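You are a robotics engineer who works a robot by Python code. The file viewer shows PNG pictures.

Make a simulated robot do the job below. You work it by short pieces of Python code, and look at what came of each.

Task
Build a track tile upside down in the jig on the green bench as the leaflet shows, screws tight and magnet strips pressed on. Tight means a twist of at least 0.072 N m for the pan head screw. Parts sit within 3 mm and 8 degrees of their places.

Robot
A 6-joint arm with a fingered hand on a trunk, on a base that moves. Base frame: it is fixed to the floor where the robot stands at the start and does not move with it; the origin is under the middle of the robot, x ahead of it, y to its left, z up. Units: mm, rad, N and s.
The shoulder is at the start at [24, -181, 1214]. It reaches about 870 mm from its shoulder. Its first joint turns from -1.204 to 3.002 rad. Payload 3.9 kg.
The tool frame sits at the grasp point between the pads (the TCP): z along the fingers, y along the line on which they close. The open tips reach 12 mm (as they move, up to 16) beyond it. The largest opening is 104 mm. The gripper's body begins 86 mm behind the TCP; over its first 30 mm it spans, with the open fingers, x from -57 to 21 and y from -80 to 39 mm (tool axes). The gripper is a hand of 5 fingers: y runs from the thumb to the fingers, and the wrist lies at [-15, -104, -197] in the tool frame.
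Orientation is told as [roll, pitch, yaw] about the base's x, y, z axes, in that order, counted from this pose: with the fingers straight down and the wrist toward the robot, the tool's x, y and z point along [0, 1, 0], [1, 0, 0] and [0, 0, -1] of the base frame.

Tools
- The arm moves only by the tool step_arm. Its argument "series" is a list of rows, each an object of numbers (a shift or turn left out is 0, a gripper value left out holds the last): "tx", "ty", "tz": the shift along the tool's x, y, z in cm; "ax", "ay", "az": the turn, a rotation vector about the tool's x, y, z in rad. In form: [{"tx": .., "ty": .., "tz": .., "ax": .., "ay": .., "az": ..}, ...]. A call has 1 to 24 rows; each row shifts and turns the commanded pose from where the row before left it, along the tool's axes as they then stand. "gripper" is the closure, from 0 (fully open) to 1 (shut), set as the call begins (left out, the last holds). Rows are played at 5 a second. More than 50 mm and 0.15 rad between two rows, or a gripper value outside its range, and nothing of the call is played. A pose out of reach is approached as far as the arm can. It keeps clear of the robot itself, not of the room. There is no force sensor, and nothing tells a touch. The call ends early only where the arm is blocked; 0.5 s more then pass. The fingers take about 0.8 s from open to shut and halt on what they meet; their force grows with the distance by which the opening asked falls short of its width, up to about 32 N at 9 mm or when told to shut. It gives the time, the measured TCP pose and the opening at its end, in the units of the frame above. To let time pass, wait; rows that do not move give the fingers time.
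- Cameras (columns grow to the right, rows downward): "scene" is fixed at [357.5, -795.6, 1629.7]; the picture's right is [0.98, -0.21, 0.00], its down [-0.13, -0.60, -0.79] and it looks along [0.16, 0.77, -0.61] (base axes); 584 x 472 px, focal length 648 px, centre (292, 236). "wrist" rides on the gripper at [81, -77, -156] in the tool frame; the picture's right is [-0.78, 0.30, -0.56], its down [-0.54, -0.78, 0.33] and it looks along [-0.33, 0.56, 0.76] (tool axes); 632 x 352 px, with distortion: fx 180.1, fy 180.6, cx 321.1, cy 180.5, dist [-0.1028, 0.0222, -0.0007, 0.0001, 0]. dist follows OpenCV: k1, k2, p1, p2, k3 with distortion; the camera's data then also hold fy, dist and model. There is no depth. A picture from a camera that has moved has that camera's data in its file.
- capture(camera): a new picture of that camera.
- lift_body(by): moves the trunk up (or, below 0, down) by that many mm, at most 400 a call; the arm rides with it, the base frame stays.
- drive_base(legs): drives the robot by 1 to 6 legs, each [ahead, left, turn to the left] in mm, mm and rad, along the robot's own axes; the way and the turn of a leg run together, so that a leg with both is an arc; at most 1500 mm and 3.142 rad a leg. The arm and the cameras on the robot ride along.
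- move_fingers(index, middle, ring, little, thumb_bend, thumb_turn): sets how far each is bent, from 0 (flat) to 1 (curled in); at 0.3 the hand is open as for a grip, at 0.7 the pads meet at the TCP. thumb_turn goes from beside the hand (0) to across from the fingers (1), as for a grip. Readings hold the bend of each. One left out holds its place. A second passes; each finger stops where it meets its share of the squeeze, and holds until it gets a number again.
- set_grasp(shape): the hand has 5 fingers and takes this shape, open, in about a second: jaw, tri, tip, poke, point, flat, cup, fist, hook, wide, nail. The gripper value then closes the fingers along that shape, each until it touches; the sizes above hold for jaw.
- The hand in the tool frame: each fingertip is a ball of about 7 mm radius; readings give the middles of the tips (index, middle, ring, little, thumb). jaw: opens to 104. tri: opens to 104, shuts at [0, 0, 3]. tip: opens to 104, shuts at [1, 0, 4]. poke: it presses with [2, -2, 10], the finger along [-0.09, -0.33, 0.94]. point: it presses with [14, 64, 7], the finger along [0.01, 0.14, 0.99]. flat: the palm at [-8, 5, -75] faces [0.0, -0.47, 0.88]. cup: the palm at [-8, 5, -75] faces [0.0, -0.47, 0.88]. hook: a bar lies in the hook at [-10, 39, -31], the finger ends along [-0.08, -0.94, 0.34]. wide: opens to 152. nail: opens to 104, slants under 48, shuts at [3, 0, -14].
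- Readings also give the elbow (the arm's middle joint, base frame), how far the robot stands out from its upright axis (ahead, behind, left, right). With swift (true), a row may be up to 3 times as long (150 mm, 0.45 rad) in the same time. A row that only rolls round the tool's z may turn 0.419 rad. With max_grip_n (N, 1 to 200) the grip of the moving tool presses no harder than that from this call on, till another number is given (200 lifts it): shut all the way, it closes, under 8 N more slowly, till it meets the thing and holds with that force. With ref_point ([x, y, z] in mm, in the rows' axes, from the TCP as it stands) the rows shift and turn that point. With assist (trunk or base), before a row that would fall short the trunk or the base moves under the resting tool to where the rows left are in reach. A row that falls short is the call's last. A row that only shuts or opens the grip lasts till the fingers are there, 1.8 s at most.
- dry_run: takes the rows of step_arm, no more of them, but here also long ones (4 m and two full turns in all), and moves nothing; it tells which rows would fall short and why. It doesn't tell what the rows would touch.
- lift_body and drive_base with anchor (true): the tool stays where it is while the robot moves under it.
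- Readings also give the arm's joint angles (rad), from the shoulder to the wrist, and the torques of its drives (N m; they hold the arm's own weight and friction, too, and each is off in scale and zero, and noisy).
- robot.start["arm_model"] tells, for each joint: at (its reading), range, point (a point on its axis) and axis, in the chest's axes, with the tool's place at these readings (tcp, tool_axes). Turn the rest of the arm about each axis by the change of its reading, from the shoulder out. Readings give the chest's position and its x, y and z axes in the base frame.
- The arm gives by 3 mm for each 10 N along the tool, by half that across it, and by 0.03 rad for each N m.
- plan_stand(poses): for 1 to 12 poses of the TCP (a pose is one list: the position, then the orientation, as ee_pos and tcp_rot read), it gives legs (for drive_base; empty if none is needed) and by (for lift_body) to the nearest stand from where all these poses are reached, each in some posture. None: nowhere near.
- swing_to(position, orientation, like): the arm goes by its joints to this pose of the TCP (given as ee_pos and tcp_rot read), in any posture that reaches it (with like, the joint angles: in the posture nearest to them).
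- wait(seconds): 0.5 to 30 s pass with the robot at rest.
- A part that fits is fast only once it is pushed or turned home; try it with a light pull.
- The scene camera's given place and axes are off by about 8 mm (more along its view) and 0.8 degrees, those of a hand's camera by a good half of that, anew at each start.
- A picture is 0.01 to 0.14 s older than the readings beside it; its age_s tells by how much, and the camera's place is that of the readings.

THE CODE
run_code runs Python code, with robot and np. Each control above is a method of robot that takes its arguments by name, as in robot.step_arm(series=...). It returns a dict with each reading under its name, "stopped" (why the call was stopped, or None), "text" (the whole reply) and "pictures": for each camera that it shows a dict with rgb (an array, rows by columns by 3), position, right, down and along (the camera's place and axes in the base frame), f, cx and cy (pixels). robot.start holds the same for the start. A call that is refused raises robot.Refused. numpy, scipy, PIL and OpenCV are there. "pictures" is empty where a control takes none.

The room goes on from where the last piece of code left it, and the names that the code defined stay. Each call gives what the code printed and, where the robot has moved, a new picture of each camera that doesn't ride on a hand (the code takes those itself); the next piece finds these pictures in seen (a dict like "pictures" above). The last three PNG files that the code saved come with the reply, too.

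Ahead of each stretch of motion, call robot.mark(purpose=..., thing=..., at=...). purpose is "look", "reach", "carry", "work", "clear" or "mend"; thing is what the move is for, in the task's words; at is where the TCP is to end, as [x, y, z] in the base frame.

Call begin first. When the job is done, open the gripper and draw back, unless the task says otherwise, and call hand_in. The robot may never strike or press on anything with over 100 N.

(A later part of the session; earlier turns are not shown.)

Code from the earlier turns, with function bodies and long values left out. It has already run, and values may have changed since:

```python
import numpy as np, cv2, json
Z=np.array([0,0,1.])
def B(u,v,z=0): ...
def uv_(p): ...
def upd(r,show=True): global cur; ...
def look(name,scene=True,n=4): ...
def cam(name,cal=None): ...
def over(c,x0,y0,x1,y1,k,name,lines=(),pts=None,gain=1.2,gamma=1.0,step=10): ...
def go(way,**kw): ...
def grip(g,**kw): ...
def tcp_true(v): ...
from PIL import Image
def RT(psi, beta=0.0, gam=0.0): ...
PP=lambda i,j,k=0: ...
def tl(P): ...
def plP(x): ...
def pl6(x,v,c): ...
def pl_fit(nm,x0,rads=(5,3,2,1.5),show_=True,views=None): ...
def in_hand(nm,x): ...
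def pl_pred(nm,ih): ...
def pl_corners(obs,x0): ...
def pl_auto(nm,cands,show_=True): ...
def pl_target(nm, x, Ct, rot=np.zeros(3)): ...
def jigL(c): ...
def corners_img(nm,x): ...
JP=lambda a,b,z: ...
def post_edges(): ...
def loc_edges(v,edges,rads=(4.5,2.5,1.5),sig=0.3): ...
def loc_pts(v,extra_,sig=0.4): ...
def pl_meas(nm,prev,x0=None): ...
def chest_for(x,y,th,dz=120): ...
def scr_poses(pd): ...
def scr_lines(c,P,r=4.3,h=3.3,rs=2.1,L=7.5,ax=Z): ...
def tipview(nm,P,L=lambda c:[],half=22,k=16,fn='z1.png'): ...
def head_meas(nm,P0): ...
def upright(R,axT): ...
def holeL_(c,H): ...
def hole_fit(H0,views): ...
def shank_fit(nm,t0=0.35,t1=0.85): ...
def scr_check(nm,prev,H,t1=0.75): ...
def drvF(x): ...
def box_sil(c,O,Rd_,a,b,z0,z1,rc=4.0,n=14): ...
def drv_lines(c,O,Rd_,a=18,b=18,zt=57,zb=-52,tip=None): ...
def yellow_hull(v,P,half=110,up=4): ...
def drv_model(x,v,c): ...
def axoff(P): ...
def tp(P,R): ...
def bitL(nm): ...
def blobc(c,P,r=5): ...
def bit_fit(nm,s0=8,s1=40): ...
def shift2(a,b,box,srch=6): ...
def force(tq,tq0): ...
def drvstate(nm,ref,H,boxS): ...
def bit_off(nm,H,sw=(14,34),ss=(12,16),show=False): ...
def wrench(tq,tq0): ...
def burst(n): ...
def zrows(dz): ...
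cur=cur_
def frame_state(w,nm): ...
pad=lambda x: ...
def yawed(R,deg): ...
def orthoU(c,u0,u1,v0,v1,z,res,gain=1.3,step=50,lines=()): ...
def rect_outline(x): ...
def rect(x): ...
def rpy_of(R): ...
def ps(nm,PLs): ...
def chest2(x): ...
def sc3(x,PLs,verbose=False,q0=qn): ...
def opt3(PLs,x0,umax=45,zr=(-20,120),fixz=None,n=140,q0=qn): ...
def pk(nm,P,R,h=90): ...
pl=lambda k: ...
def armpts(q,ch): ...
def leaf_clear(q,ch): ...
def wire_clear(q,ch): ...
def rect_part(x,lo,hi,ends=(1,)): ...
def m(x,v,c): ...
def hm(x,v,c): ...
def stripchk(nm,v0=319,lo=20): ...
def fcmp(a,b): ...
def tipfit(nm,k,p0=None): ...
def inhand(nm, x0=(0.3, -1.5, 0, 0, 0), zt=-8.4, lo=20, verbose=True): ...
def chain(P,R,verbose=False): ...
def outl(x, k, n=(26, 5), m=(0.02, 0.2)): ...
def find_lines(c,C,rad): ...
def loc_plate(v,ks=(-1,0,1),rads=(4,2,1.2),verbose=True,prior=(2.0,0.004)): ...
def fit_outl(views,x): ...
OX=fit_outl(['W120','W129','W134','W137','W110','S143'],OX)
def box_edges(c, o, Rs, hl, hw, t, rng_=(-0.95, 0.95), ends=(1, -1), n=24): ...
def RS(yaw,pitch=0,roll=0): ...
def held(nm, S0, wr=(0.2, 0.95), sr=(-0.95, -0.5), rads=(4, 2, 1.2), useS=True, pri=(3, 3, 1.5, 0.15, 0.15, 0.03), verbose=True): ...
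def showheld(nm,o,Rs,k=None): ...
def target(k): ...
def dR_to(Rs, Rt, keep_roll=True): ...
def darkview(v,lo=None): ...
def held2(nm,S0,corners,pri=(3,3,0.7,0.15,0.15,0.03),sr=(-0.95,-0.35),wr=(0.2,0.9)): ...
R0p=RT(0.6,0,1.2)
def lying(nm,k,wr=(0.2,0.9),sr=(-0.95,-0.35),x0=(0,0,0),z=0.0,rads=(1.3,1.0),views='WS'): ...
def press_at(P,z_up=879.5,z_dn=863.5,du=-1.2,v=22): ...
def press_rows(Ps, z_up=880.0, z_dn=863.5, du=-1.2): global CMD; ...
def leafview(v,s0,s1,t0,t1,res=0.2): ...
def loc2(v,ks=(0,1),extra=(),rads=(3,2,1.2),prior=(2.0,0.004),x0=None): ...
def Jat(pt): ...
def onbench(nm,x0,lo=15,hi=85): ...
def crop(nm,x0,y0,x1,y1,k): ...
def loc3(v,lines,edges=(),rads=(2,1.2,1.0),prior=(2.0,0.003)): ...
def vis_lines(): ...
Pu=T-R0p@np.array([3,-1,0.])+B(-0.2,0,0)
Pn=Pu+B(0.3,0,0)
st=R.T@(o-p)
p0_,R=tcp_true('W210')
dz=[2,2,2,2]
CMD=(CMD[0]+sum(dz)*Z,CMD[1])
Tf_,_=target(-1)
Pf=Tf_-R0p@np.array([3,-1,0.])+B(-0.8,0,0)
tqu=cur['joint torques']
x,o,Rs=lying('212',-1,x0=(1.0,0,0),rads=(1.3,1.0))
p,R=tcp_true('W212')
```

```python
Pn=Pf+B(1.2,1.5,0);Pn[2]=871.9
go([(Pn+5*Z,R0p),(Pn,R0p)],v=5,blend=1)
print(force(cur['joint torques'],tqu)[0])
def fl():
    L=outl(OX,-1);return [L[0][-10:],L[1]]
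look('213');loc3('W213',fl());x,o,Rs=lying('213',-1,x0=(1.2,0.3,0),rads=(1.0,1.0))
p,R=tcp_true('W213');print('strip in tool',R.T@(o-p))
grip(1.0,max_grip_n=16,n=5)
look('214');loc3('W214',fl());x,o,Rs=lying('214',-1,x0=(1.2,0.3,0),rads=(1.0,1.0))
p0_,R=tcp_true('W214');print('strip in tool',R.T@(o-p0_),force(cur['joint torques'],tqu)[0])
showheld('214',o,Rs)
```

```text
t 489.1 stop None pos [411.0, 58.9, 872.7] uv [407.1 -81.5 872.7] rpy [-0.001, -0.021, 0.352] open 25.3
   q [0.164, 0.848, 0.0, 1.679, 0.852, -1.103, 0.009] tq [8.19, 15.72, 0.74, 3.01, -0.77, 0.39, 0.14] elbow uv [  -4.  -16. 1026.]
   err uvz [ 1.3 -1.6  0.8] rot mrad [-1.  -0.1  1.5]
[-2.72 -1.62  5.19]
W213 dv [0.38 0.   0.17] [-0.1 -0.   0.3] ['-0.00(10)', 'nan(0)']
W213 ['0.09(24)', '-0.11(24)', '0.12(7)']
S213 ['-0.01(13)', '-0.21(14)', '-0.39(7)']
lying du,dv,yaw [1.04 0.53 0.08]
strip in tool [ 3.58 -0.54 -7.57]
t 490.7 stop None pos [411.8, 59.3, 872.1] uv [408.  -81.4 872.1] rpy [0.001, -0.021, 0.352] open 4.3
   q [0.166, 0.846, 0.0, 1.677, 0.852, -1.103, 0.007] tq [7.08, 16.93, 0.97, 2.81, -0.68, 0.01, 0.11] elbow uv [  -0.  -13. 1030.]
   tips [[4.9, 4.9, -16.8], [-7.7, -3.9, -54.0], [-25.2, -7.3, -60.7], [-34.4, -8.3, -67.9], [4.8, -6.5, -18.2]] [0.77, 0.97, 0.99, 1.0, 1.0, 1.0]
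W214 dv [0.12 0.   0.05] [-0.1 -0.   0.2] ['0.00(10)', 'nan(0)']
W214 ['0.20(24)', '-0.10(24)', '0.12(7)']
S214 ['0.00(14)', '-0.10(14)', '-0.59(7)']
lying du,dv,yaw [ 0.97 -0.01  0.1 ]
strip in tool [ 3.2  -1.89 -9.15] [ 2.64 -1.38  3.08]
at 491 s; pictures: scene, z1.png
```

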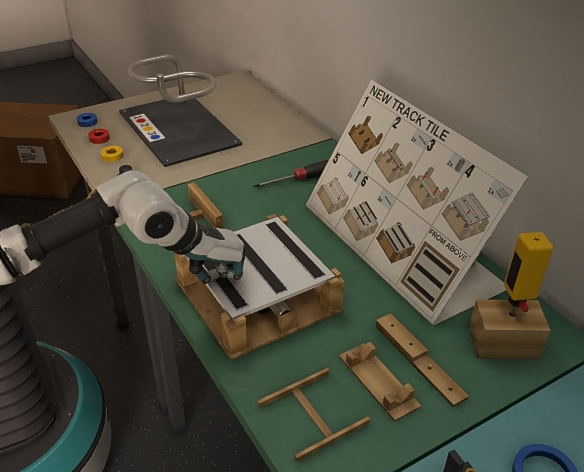

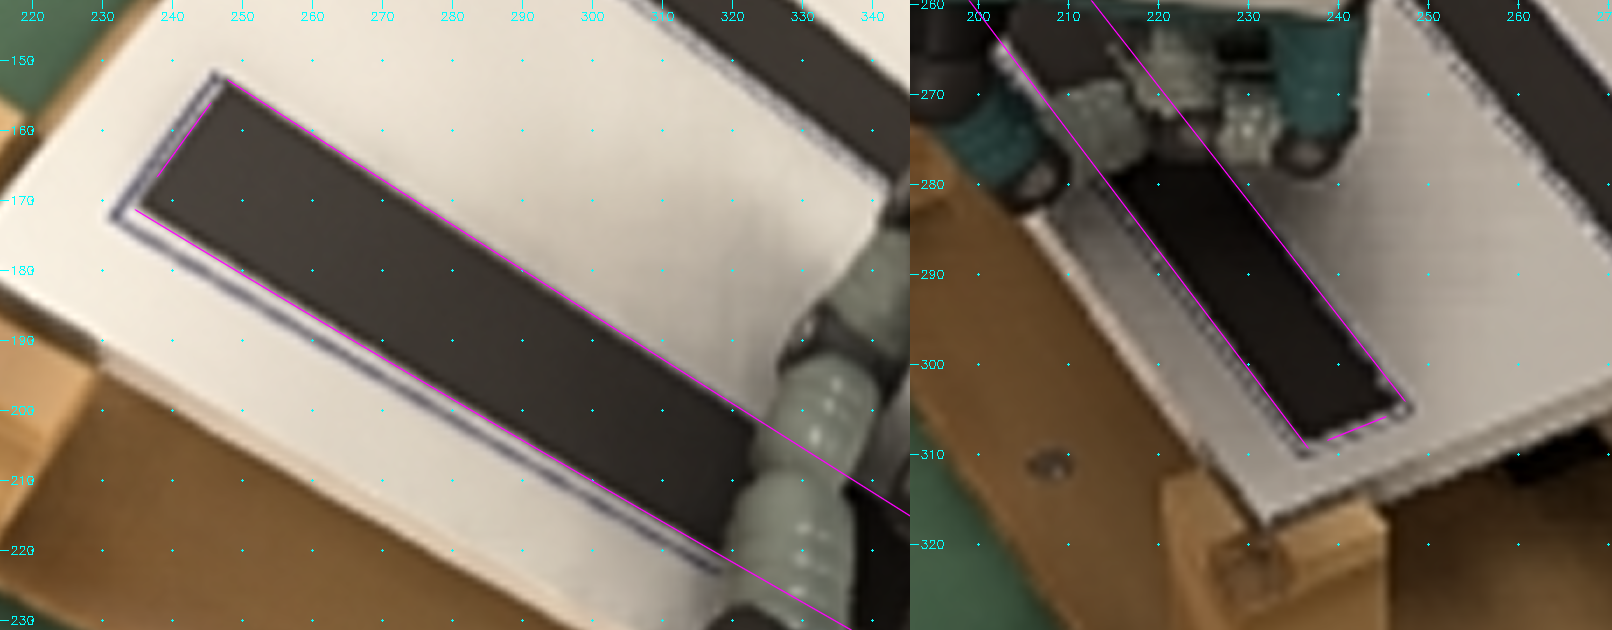

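```python
Tm,_=target(0)
Pm=Tm-R0p@np.array([3,-1,0.])+B(-0.3,0,0);Pm[2]=880
robot.mark(purpose='work',thing='magnet strip (light pull to check)',at=[float(x) for x in Pm-9*Z])
go([(CMD[0]+8*Z,R0p)],v=8,n=1,show=False)
go([(CMD[0]+B(8,0,11),R0p),(Pm+B(-10,0,11),R0p),(Pm,R0p)],v=30,blend=8,gripper=0.765,hold=1)
tqu=cur['joint torques']
def ml():
    L=outl(OX,0);return [L[0][-10:],L[1]]
look('215');loc3('W215',ml());x,o,Rs=lying('215',0,x0=(0.7,-0.3,0),rads=(1.3,1.0))
p,R=tcp_true('W215');st=R.T@(o-p);print('strip in tool',st)
```

```text
t 493.0 stop None pos [479.8, 82.2, 877.2] uv [479.7 -82.5 877.2] rpy [-0.001, -0.022, 0.352] open 23.4
   q [0.51, 0.616, 0.0, 1.372, 0.695, -1.225, -0.199] tq [13.42, 13.88, 0.97, 4.9, -1.09, 0.72, 0.15] elbow uv [  92.   36. 1013.]
   err uvz [-1.  -1.9 -2.8] rot mrad [-1.  -1.1  1.5]
W215 dv [-0.73  0.03 -0.32] [-0.2 -0.1  0.3] ['0.01(10)', '0.00(5)']
W215 ['-0.00(24)', '-0.01(24)', '0.08(7)']
S215 ['0.00(14)', '-0.20(14)', '-0.61(7)']
lying du,dv,yaw [ 0.82 -0.32 -0.1 ]
strip in tool [ 4.92  0.45 -2.52]
at 493 s; pictures: scene
```

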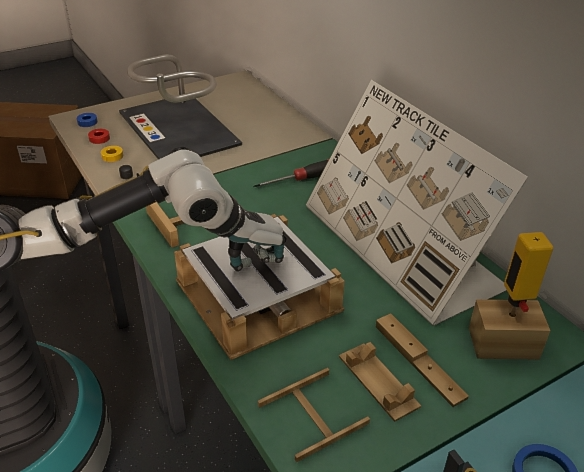

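```python
Pn=Pm+B(1.0,1.5,0);Pn[2]=871.8
go([(Pn+4.5*Z,R0p),(Pn,R0p)],v=5,blend=1)
print(force(cur['joint torques'],tqu)[0])
look('216');loc3('W216',ml());x,o,Rs=lying('216',0,x0=(0.7,-0.3,0),rads=(1.0,1.0))
p,R=tcp_true('W216');print('strip in tool',R.T@(o-p))
grip(1.0,max_grip_n=16,n=5)
look('217');loc3('W217',ml());x,o,Rs=lying('217',0,x0=(0.7,-0.3,0),rads=(1.0,1.0))
p0_,R=tcp_true('W217');print('strip in tool',R.T@(o-p0_),force(cur['joint torques'],tqu)[0])
showheld('217',o,Rs)
```

```text
t 494.0 stop None pos [481.0, 85.6, 872.8] uv [482.  -79.7 872.8] rpy [-0.002, -0.023, 0.349] open 24.3
   q [0.511, 0.604, 0.0, 1.358, 0.682, -1.213, -0.204] tq [11.11, 11.5, 0.82, 3.66, -0.55, 0.25, 0.08] elbow uv [  93.   38. 1013.]
   err uvz [ 0.3 -0.6  1. ] rot mrad [-2.  -2.1 -1.5]
[-0.76 -1.92  4.71]
W216 dv [-0.56  0.66 -0.2 ] [-0.1 -0.   0.1] ['-0.01(10)', '-0.03(5)']
W216 ['0.10(24)', '-0.10(24)', '0.13(7)']
S216 ['0.00(14)', '-0.20(14)', '-0.59(7)']
lying du,dv,yaw [ 0.77 -0.28 -0.06]
strip in tool [ 2.6  -1.49 -8.24]
t 495.6 stop None pos [482.4, 85.9, 873.4] uv [483.4 -79.9 873.4] rpy [0.001, -0.023, 0.351] open 3.3
   q [0.51, 0.602, 0.0, 1.36, 0.684, -1.211, -0.204] tq [11.56, 12.82, 0.77, 3.51, -1.24, -0.11, 0.03] elbow uv [  93.   38. 1013.]
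   tips [[3.6, 4.7, -16.0], [-8.9, -4.1, -53.7], [-25.3, -6.8, -61.7], [-35.8, -7.2, -67.3], [2.6, -6.2, -19.6]] [0.77, 0.97, 0.99, 1.0, 1.0, 1.0]
W217 dv [ 0.   -0.07 -0.  ] [ 0.  0. -0.] ['nan(0)', '0.00(1)']
W217 ['0.11(24)', 'nan(0)', '0.04(6)']
S217 ['-0.19(14)', '-0.47(1)', '-0.34(6)']
lying du,dv,yaw [0.89 0.18 0.8 ]
strip in tool [ 2.07 -2.08 -9.2 ] [ 0.71 -0.38  3.34]
at 496 s; pictures: scene, z1.png
```

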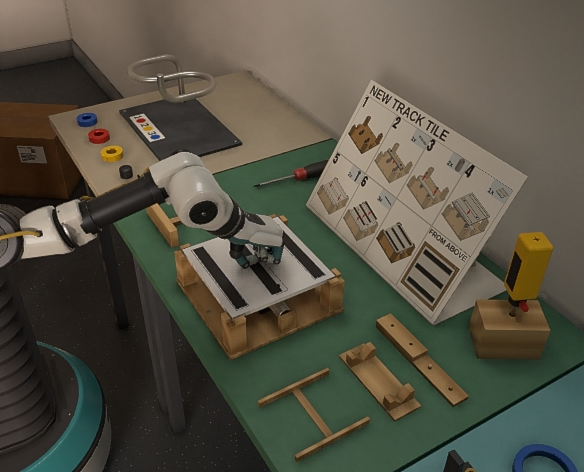

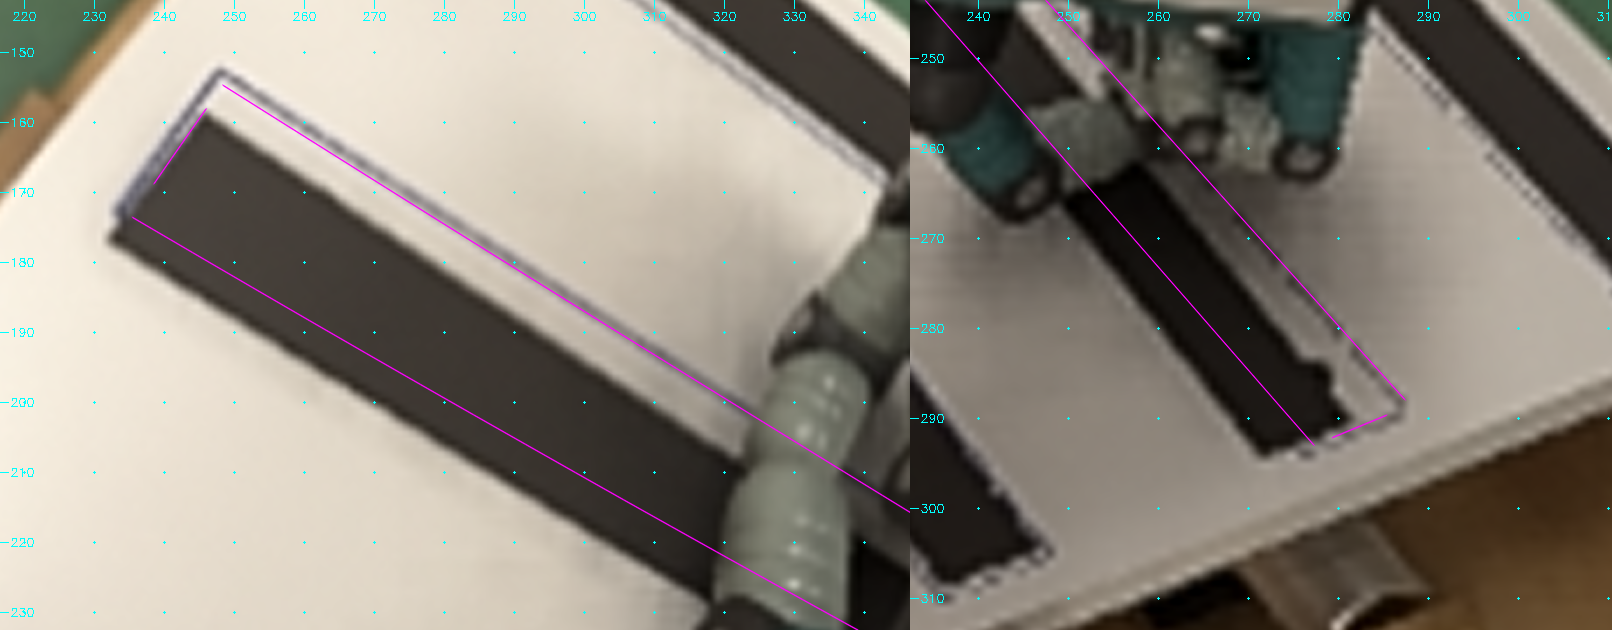

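```python
x,o,Rs=lying('217',0,x0=(-6.5,0.5,-1.5),rads=(3,2,1.2,1.0))
showheld('217',o,Rs)
print('strip in tool',R.T@(o-p0_))
c=cam('W217');im=over(c,295,175,365,260,10,'z2.png',[],gain=1.6)
```

```text
W217 ['0.20(24)', '-0.20(24)', '-0.18(7)']
S217 ['0.30(13)', '-0.10(14)', '0.11(7)']
lying du,dv,yaw [-6.42  1.97 -1.25]
strip in tool [ 3.85 -9.39 -9.37]
at 496 s; pictures: z1.png, z2.png
```

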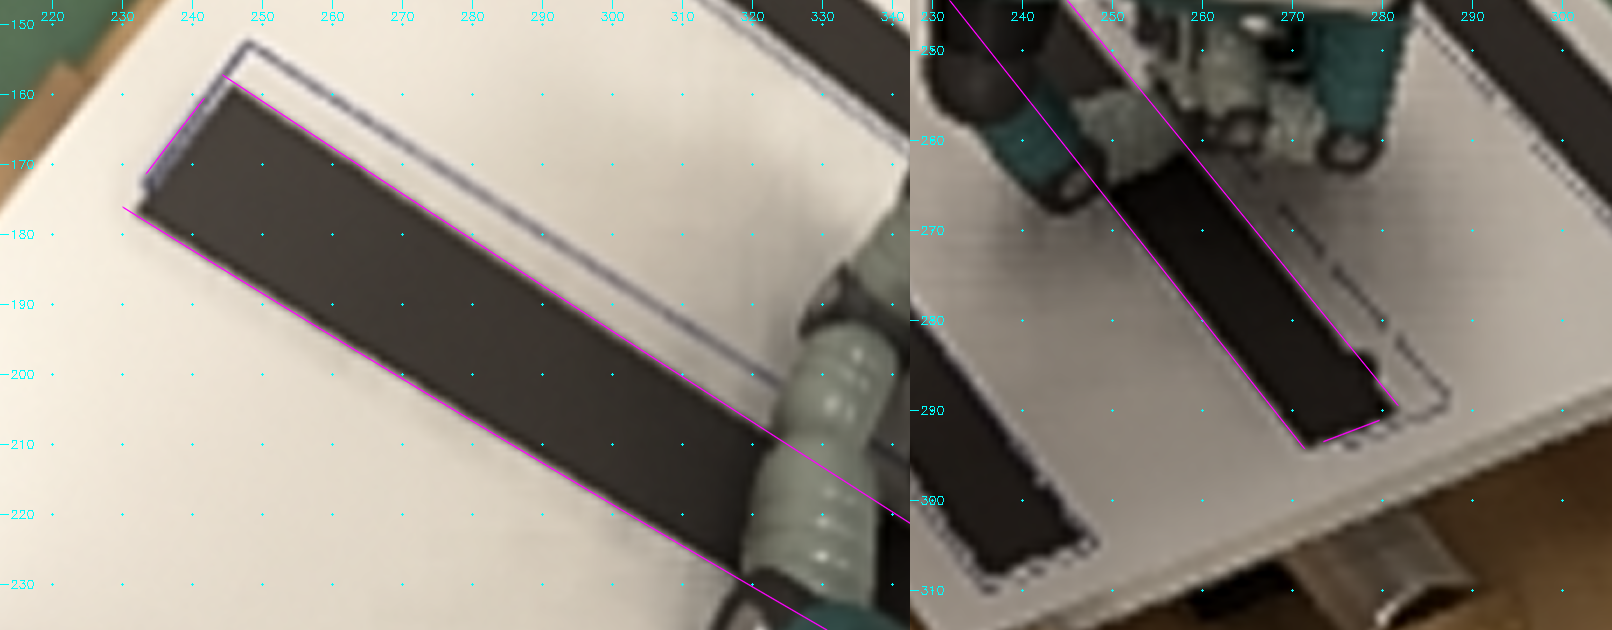

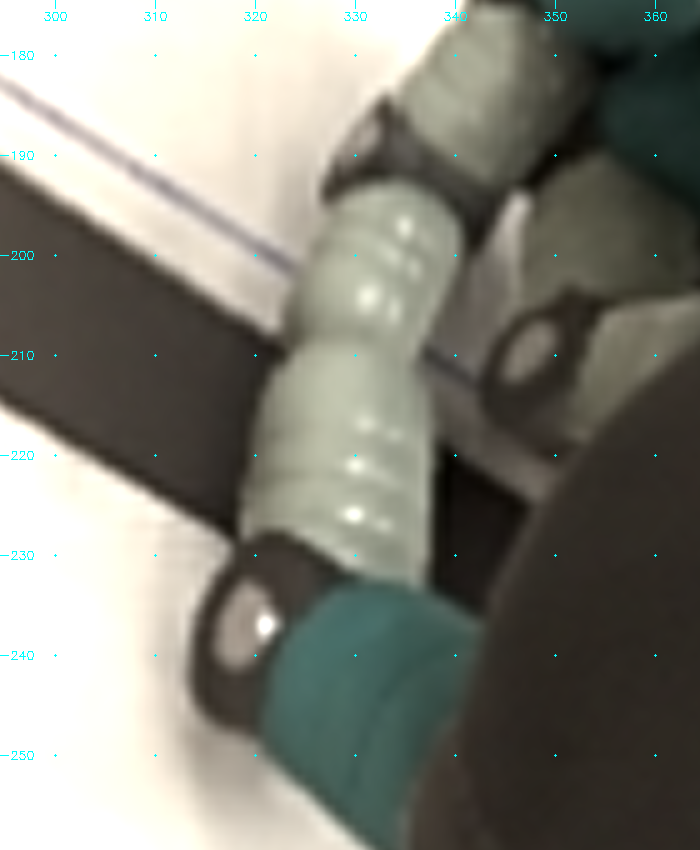

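```python
Rm=RT(0.6-1.25,0,1.2)
Pn=CMD[0]+B(-7.0,0.3,0);Pn[2]=880.5
robot.mark(purpose='mend',thing='magnet strip',at=[float(x) for x in Pn-9*Z])
go([(CMD[0]+9*Z,R0p)],v=5,show=False)
go([(Pn,Rm)],v=5,gripper=0.765,hold=2)
tqu=cur['joint torques']
def ml2():
    L=outl(OX,0);return [L[2][:10]]
look('218');loc3('W218',ml2());x,o,Rs=lying('218',0,x0=(-6.4,0.5,-1.25),rads=(1.5,1.0,1.0))
p,R=tcp_true('W218');st=R.T@(o-p);print('strip in tool',st,cur['bend'],cur['fingertips'])
showheld('218',o,Rs)
```

```text
t 498.2 stop None pos [475.1, 82.7, 878.3] uv [475.5 -80.5 878.3] rpy [0.004, -0.017, 0.331] open 25.7
   q [0.483, 0.623, 0.0, 1.412, 0.682, -1.23, -0.152] tq [13.81, 13.82, 1.04, 4.79, -1.0, 0.65, 0.14] elbow uv [  86.   35. 1011.]
   err uvz [ 0.7 -1.7 -2.2] rot mrad [4.  3.9 2.4]
W218 dv [-0.05 -0.   -0.03] [ 0.1  0.  -0.1] ['-0.03(10)']
W218 ['0.21(24)', '-0.19(24)', '-0.01(7)']
S218 ['0.20(13)', '-0.20(14)', '-0.10(7)']
lying du,dv,yaw [-6.87  1.44 -0.92]
strip in tool [ 4.1  -2.23 -1.96] [0.71, 0.93, 0.95, 0.96, 0.5, 1.0] [[1.7, 20.7, -14.6], [-9.4, -2.8, -47.0], [-24.5, -6.8, -55.2], [-36.0, -7.9, -63.4], [1.5, -19.9, -14.4]]
at 498 s; pictures: scene, z1.png
```

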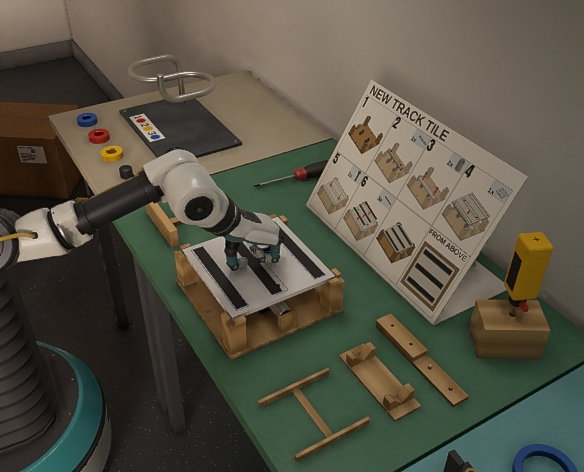

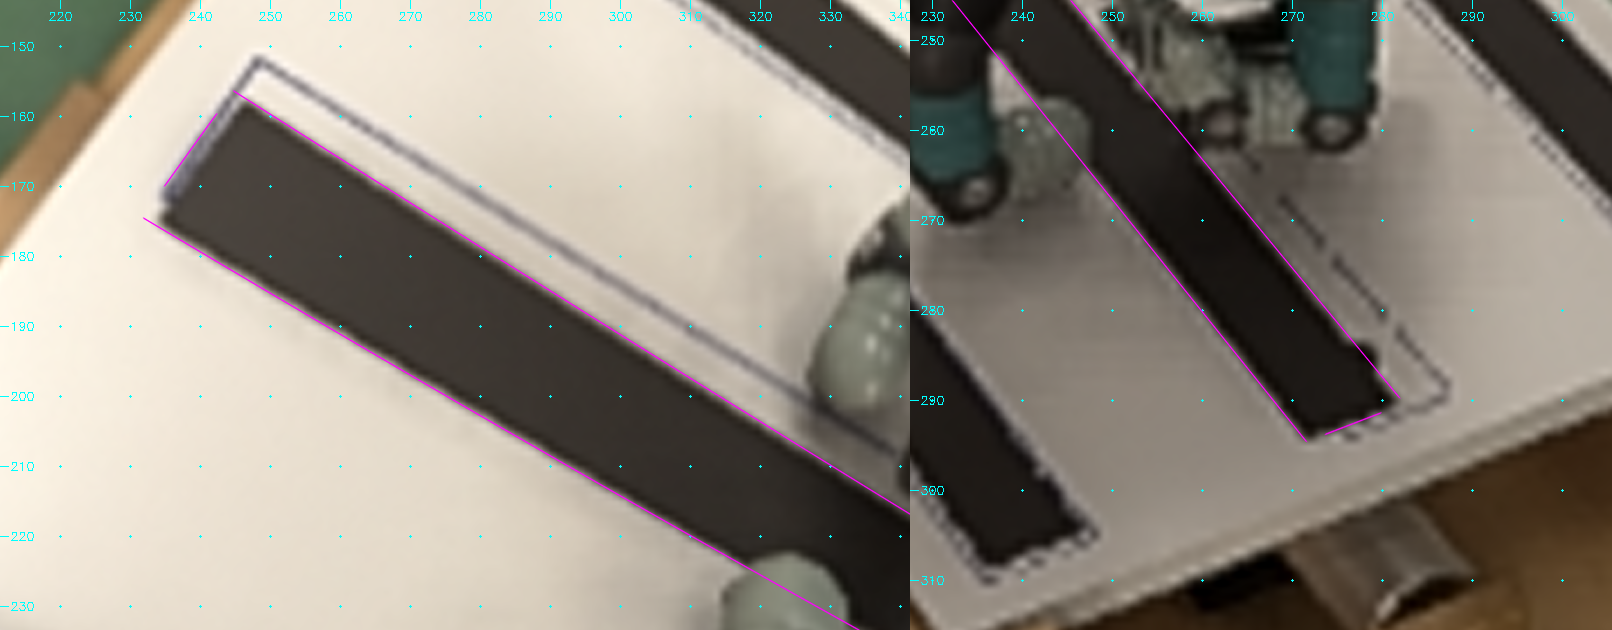

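```python
Pn=CMD[0]+B(-1.5,0.3,0);Pn[2]=871.9
go([(Pn+4.5*Z,Rm),(Pn,Rm)],v=5,blend=1)
print(force(cur['joint torques'],tqu)[0])
look('219');loc3('W219',ml2());x,o,Rs=lying('219',0,x0=(-6.8,0.5,-0.95),rads=(1.0,1.0))
p,R=tcp_true('W219');print('strip in tool',R.T@(o-p))
grip(1.0,max_grip_n=16,n=6)
look('220');loc3('W220',ml2());x,o,Rs=lying('220',0,x0=(-6.8,0.5,-0.95),rads=(3,1.5,1.0))
p0_,R=tcp_true('W220');print('strip in tool',R.T@(o-p0_),force(cur['joint torques'],tqu)[0])
showheld('220',o,Rs)
```

```text
t 499.4 stop None pos [472.0, 85.7, 873.2] uv [473.6 -76.6 873.2] rpy [0.001, -0.02, 0.329] open 26.1
   q [0.471, 0.616, 0.0, 1.41, 0.679, -1.215, -0.155] tq [11.22, 12.0, 0.95, 3.63, -0.6, 0.38, 0.14] elbow uv [  85.   36. 1008.]
   err uvz [0.3 1.9 1.3] rot mrad [1.  0.9 0.4]
[-0.17 -1.28  4.56]
W219 dv [0.33 0.   0.22] [ 0.   0.  -0.1] ['0.02(10)']
W219 ['0.20(24)', '-0.10(24)', '0.08(7)']
S219 ['0.21(12)', '-0.29(14)', '-0.41(7)']
lying du,dv,yaw [-7.01  0.69 -0.92]
strip in tool [ 0.57  0.09 -7.37]
t 501.1 stop None pos [471.8, 84.8, 871.4] uv [473.1 -77.4 871.4] rpy [0.002, -0.024, 0.332] open 2.4
   q [0.466, 0.62, 0.0, 1.414, 0.682, -1.21, -0.152] tq [10.67, 13.23, 0.93, 3.86, -1.17, 0.2, 0.11] elbow uv [  82.   35. 1008.]
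   tips [[7.2, 3.3, -17.0], [-8.5, -2.4, -55.3], [-24.8, -7.7, -61.1], [-35.9, -6.8, -68.1], [2.7, -7.1, -18.1]] [0.77, 0.98, 1.0, 1.0, 1.0, 1.0]
W220 dv [0.32 0.   0.22] [ 0.   0.  -0.1] ['0.01(10)']
W220 ['0.29(24)', '-0.20(24)', '0.08(7)']
S220 ['0.27(13)', '-0.22(14)', '-0.20(7)']
lying du,dv,yaw [-6.9   1.16 -0.95]
strip in tool [ 0.57 -0.38 -9.02] [ 3.28 -0.72  2.87]
at 501 s; pictures: scene, z1.png
```

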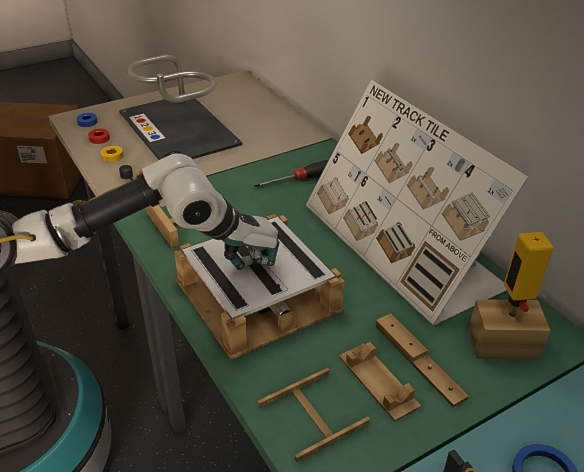

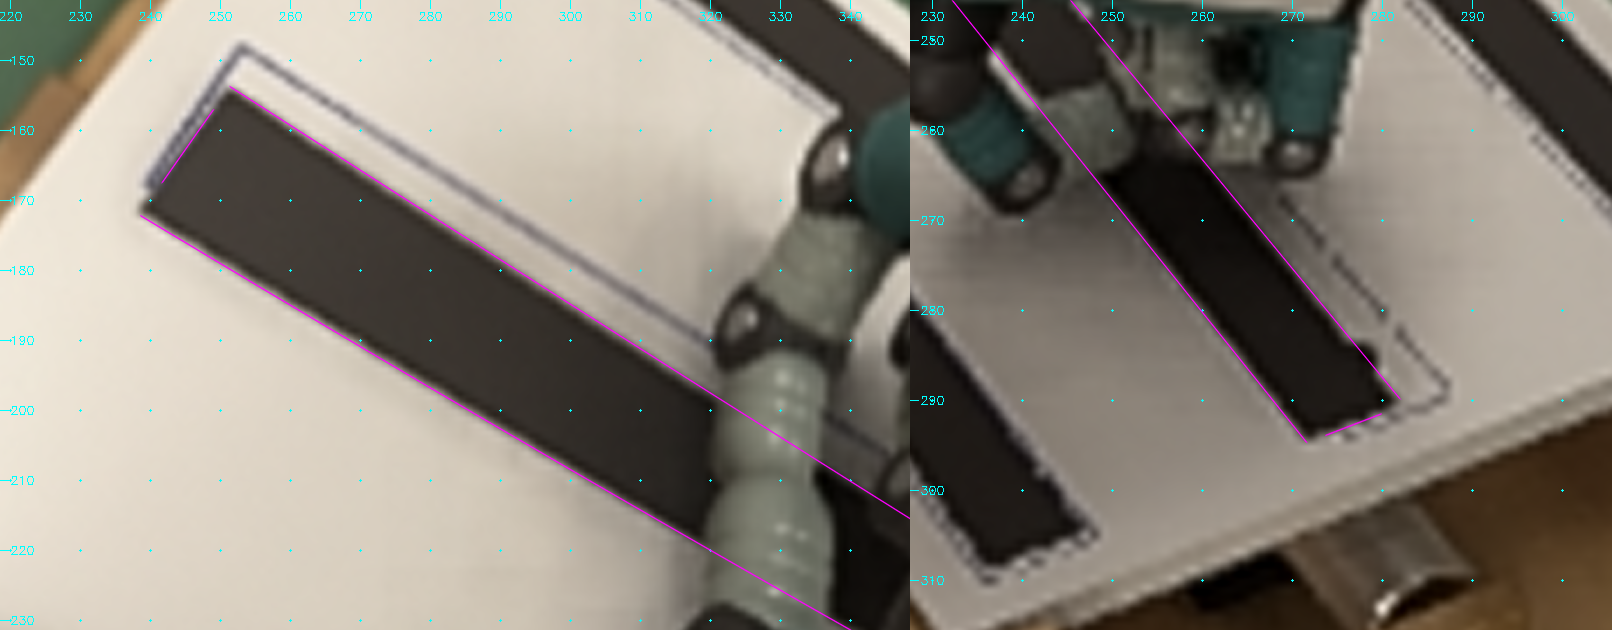

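```python
robot.mark(purpose='mend',thing='magnet strip',at=[float(x) for x in CMD[0]+B(6,-4,1)])
go([(CMD[0]+8.5*Z,Rm)],v=5,show=False)
grip(0.765,n=1)
Pn=CMD[0]+B(0.5,-4,0);Pn[2]=873.2
go([(Pn+4*Z,Rm),(Pn,Rm)],v=5,blend=1)
tqn=cur['joint torques']
look('221');loc3('W221',ml2());x,o,Rs=lying('221',0,x0=(-6.9,0.5,-0.95),rads=(1.0,1.0))
p,R=tcp_true('W221');st=R.T@(o-p);print('strip in tool',st)
d=(st[1]+4.0)+2.0
go([(Pn+B(d,0,0),Rm)],v=3,hold=1)
print(d,cur['fingertips'],force(cur['joint torques'],tqn)[0])
look('222');loc3('W222',ml2());x,o,Rs=lying('222',0,x0=(-6.0,0.5,-0.6),rads=(2.5,1.3,1.0))
p,R=tcp_true('W222');st=R.T@(o-p);print('strip in tool',st)
showheld('222',o,Rs)
```

```text
t 503.5 stop None pos [472.9, 83.1, 879.0] uv [473.5 -79.4 879. ] rpy [0.002, -0.022, 0.329] open 23.9
   q [0.473, 0.627, 0.0, 1.421, 0.686, -1.225, -0.147] tq [13.1, 14.4, 0.77, 5.0, -0.99, 0.66, 0.16] elbow uv [  82.   34. 1010.]
   tips [[2.5, 18.9, -14.0], [-9.1, -3.6, -48.0], [-24.7, -6.6, -56.1], [-35.8, -7.5, -62.2], [1.5, -20.4, -15.4]] [0.71, 0.93, 0.95, 0.96, 0.5, 1.0]
t 504.6 stop None pos [474.7, 78.9, 872.7] uv [473.8 -83.9 872.7] rpy [0.0, -0.022, 0.327] open 24.5
   q [0.48, 0.625, 0.0, 1.389, 0.691, -1.206, -0.168] tq [11.21, 12.14, 0.88, 4.06, -0.64, 0.42, 0.11] elbow uv [  82.   36. 1014.]
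   err uvz [ 0.1 -1.4 -0.5] rot mrad [-0.  -1.1 -1.7]
W221 dv [-0.27 -0.   -0.18] [ 0.  0. -0.] ['0.00(10)']
W221 ['0.21(24)', '-0.19(24)', '0.10(7)']
S221 ['0.25(12)', '-0.20(14)', '-0.64(7)']
lying du,dv,yaw [-7.    0.02 -0.92]
strip in tool [ 6.97 -0.59 -7.41]
t 505.8 stop None pos [479.1, 82.4, 873.0] uv [479.2 -82.1 873. ] rpy [0.003, -0.02, 0.329] open 24.5
   q [0.503, 0.609, 0.0, 1.365, 0.677, -1.211, -0.178] tq [12.28, 11.4, 0.99, 4.02, -0.46, 0.79, 0.1] elbow uv [  90.   39. 1012.]
   err uvz [-0.   0.4 -0.2] rot mrad [3.  0.9 0.4]
5.412303158336849 [[4.1, 18.9, -13.6], [-8.6, -4.3, -47.3], [-24.9, -6.9, -55.3], [-36.5, -7.3, -62.8], [1.5, -20.4, -15.4]] [-4.02  0.42  1.11]
W222 dv [ 0. -0.  0.] [-0.  -0.   0.1] ['-0.00(10)']
W222 ['0.31(24)', '-0.19(24)', '0.06(7)']
S222 ['0.20(13)', '-0.30(14)', '-0.31(7)']
lying du,dv,yaw [-6.76  0.81 -0.82]
strip in tool [ 5.02 -5.92 -8.52]
at 506 s; pictures: scene, z1.png
```

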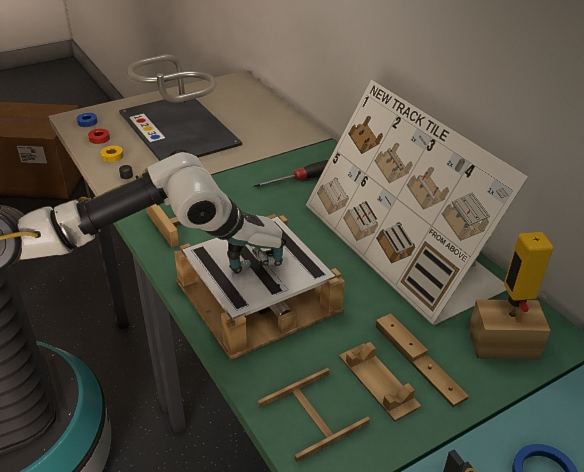

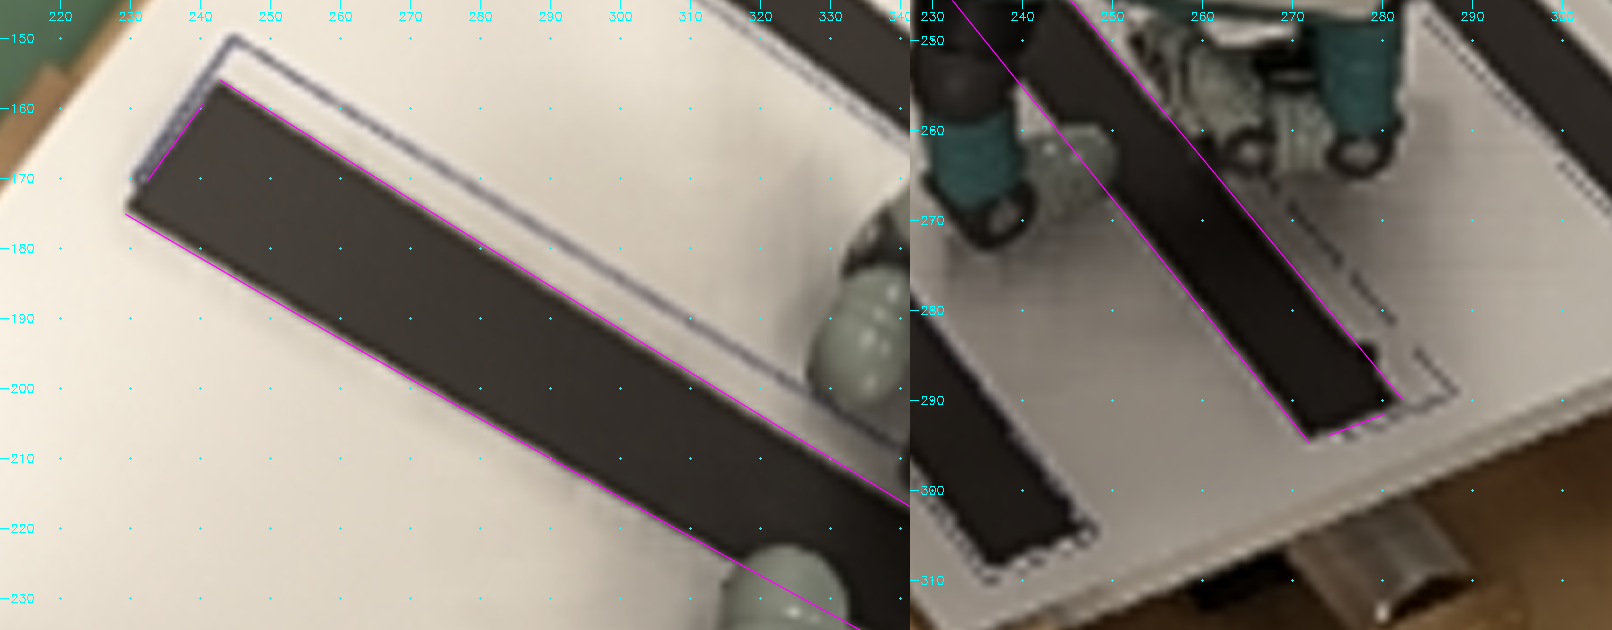

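```python
go([(CMD[0]+B(2.5,0,0),Rm)],v=2,hold=1)
print(cur['fingertips'],cur['bend'],force(cur['joint torques'],tqn)[0])
look('223');loc3('W223',ml2());x,o,Rs=lying('223',0,x0=(-6.0,0.5,-0.6),rads=(2.5,1.3,1.0))
p,R=tcp_true('W223');st=R.T@(o-p);print('strip in tool',st)
showheld('223',o,Rs)
```

```text
t 507.1 stop None pos [483.1, 83.4, 874.2] uv [483.3 -82.5 874.2] rpy [0.003, -0.02, 0.331] open 24.7
   q [0.518, 0.602, 0.0, 1.349, 0.672, -1.211, -0.187] tq [12.36, 12.25, 0.9, 4.4, -0.67, 0.58, 0.16] elbow uv [  97.   38. 1014.]
   err uvz [1.6 0.  1. ] rot mrad [3.  0.9 2.4]
[[4.1, 18.9, -13.6], [-8.6, -4.3, -47.3], [-24.9, -6.9, -55.3], [-36.5, -7.3, -62.8], [1.5, -20.4, -15.4]] [0.71, 0.93, 0.95, 0.96, 0.5, 1.0] [-1.35  0.26 -0.92]
W223 dv [-0.48 -0.   -0.29] [ 0.   0.  -0.1] ['0.02(10)']
W223 ['0.20(24)', '-0.20(24)', '0.33(2)']
S223 ['0.20(14)', '-0.30(14)', '-0.25(7)']
lying du,dv,yaw [-2.02  1.    0.28]
strip in tool [ 5.84 -4.98 -8.22]
at 507 s; pictures: scene, z1.png
```

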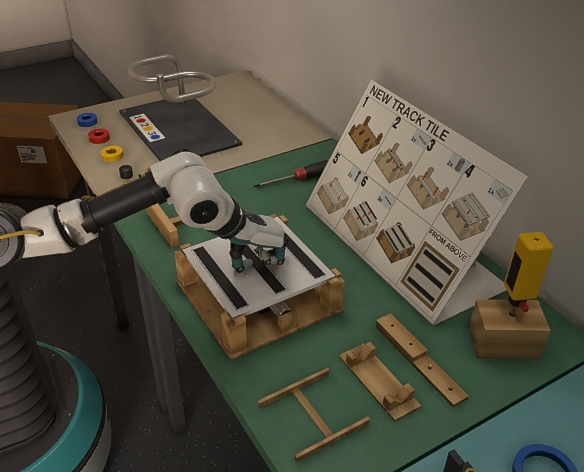

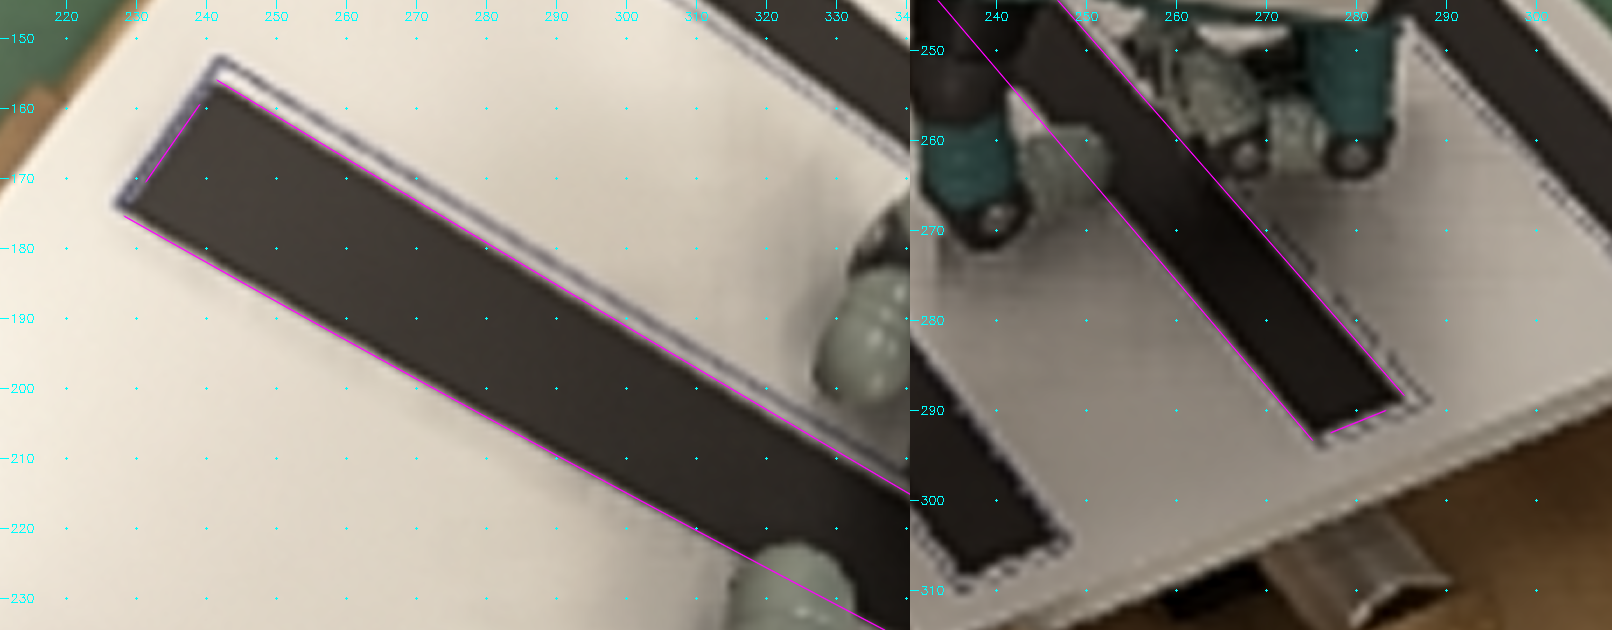

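```python
P3=CMD[0].copy()
go([(P3+B(-0.8,3.3,0),Rm),(P3+B(2.0,3.3,0),Rm)],v=2,blend=0.3,hold=1)
print(force(cur['joint torques'],tqn)[0])
look('224');loc3('W224',ml());x,o,Rs=lying('224',0,x0=(0,0.8,0.3),rads=(1.5,1.0,1.0))
p,R=tcp_true('W224');st=R.T@(o-p);print('strip in tool',st)
showheld('224',o,Rs)
```

```text
t 508.6 stop None pos [482.0, 85.7, 873.3] uv [483.  -79.9 873.3] rpy [0.003, -0.02, 0.329] open 24.7
   q [0.513, 0.597, 0.0, 1.36, 0.663, -1.215, -0.18] tq [12.33, 12.25, 0.93, 4.11, -0.69, 0.6, 0.14] elbow uv [  98.   40. 1012.]
   err uvz [-0.7 -0.8  0.1] rot mrad [3.  0.9 0.4]
[-2.16  0.82 -0.19]
W224 dv [0. 0. 0.] [0. 0. 0.] ['nan(0)', 'nan(0)']
W224 ['-0.38(22)', '0.61(9)', '0.11(7)']
S224 ['0.18(14)', '-0.32(14)', '-0.30(7)']
lying du,dv,yaw [-0.72  0.82 -0.89]
strip in tool [ 4.24 -3.66 -8.93]
at 509 s; pictures: scene, z1.png
```

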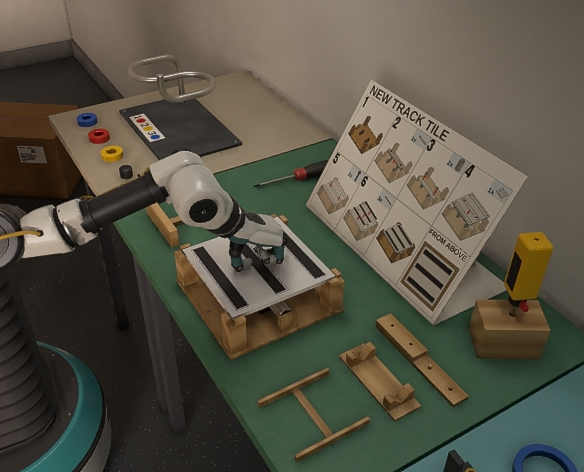

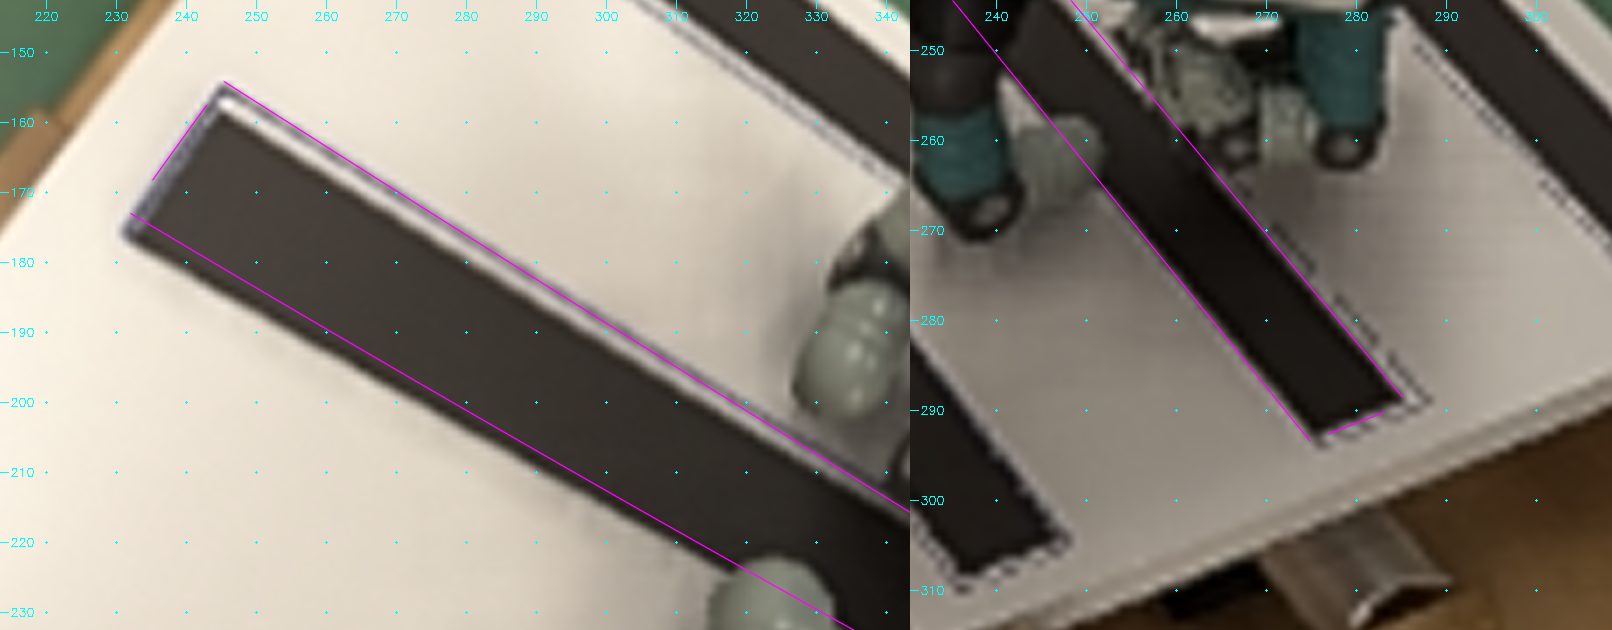

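```python
go([(CMD[0]+B(2.0,0,0),Rm)],v=1.5,hold=1)
print(force(cur['joint torques'],tqn)[0])
look('225')
c=cam('W225');im1=over(c,215,140,345,230,7,None,[],gain=1.1)
c=cam('S225');im2=over(c,230,245,308,315,9,None,[],gain=1.1)
Image.fromarray(np.concatenate([im1,im2],1)).save('z1.png')
```

```text
t 509.7 stop None pos [484.9, 88.1, 873.9] uv [486.5 -78.7 873.9] rpy [0.003, -0.02, 0.331] open 24.7
   q [0.527, 0.588, 0.0, 1.344, 0.658, -1.215, -0.188] tq [12.9, 12.04, 0.91, 4.34, -0.66, 0.68, 0.11] elbow uv [  95.   45. 1011.]
   err uvz [0.9 0.5 0.7] rot mrad [3.  0.9 2.4]
[-2.97  0.59 -0.57]
at 510 s; pictures: scene, z1.png
```

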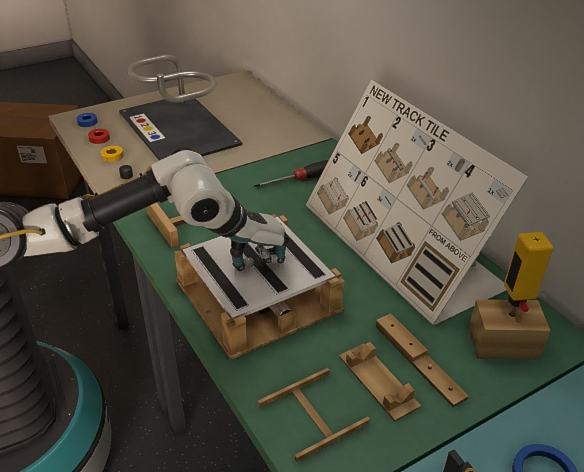

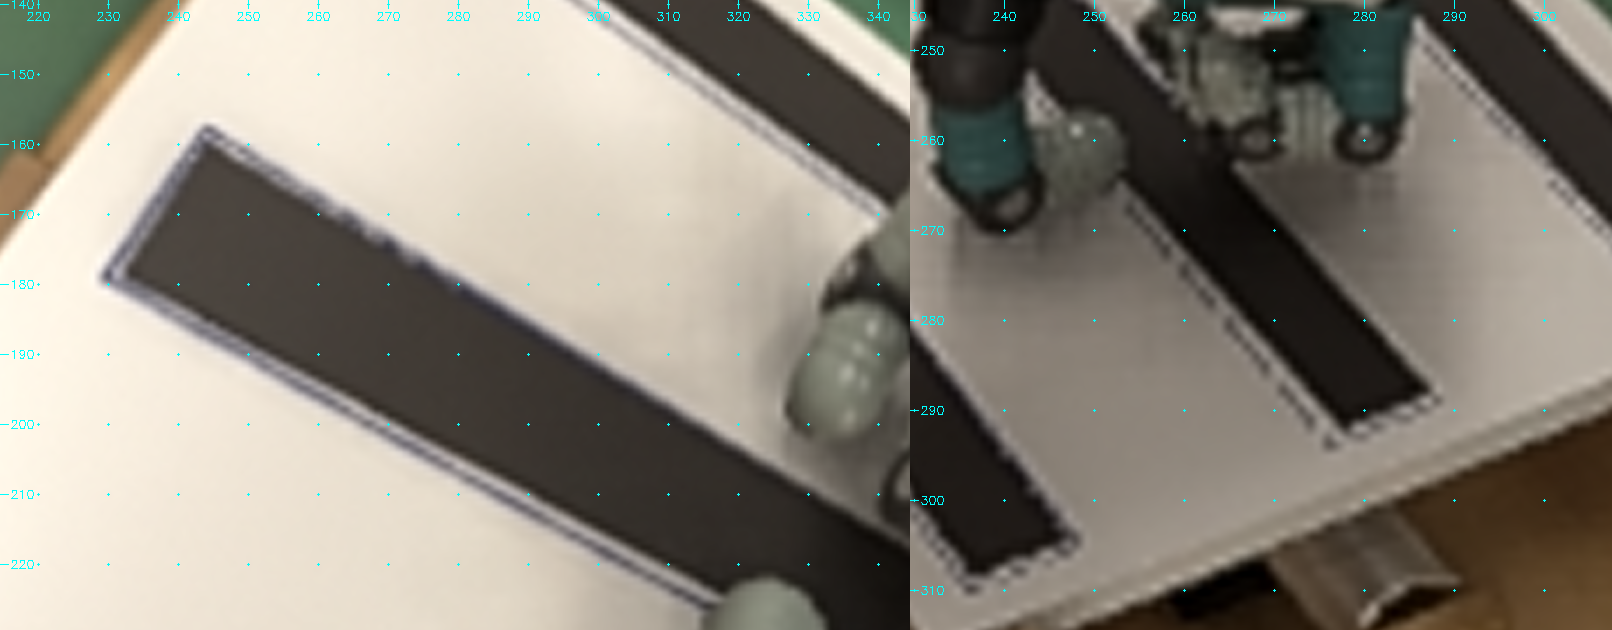

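```python
loc3('W225',ml()+[outl(OX,1)[0][-12:]],rads=(3,1.5,1.0));x,o,Rs=lying('225',0,x0=(0.6,0.6,0.6),rads=(1.0,1.0))
p,R=tcp_true('W225');st=R.T@(o-p);print('strip in tool',st)
showheld('225',o,Rs)
```

```text
W225 dv [-0.97 -0.01 -0.08] [-0.  -0.1  0.1] ['-0.01(3)', 'nan(0)', '0.00(7)']
W225 ['-0.26(18)', '0.13(24)', '0.18(7)']
S225 ['0.22(14)', '-0.29(14)', '-0.50(7)']
lying du,dv,yaw [1.37 0.58 0.86]
strip in tool [ 2.21 -4.61 -7.55]
at 510 s; pictures: z1.png
```

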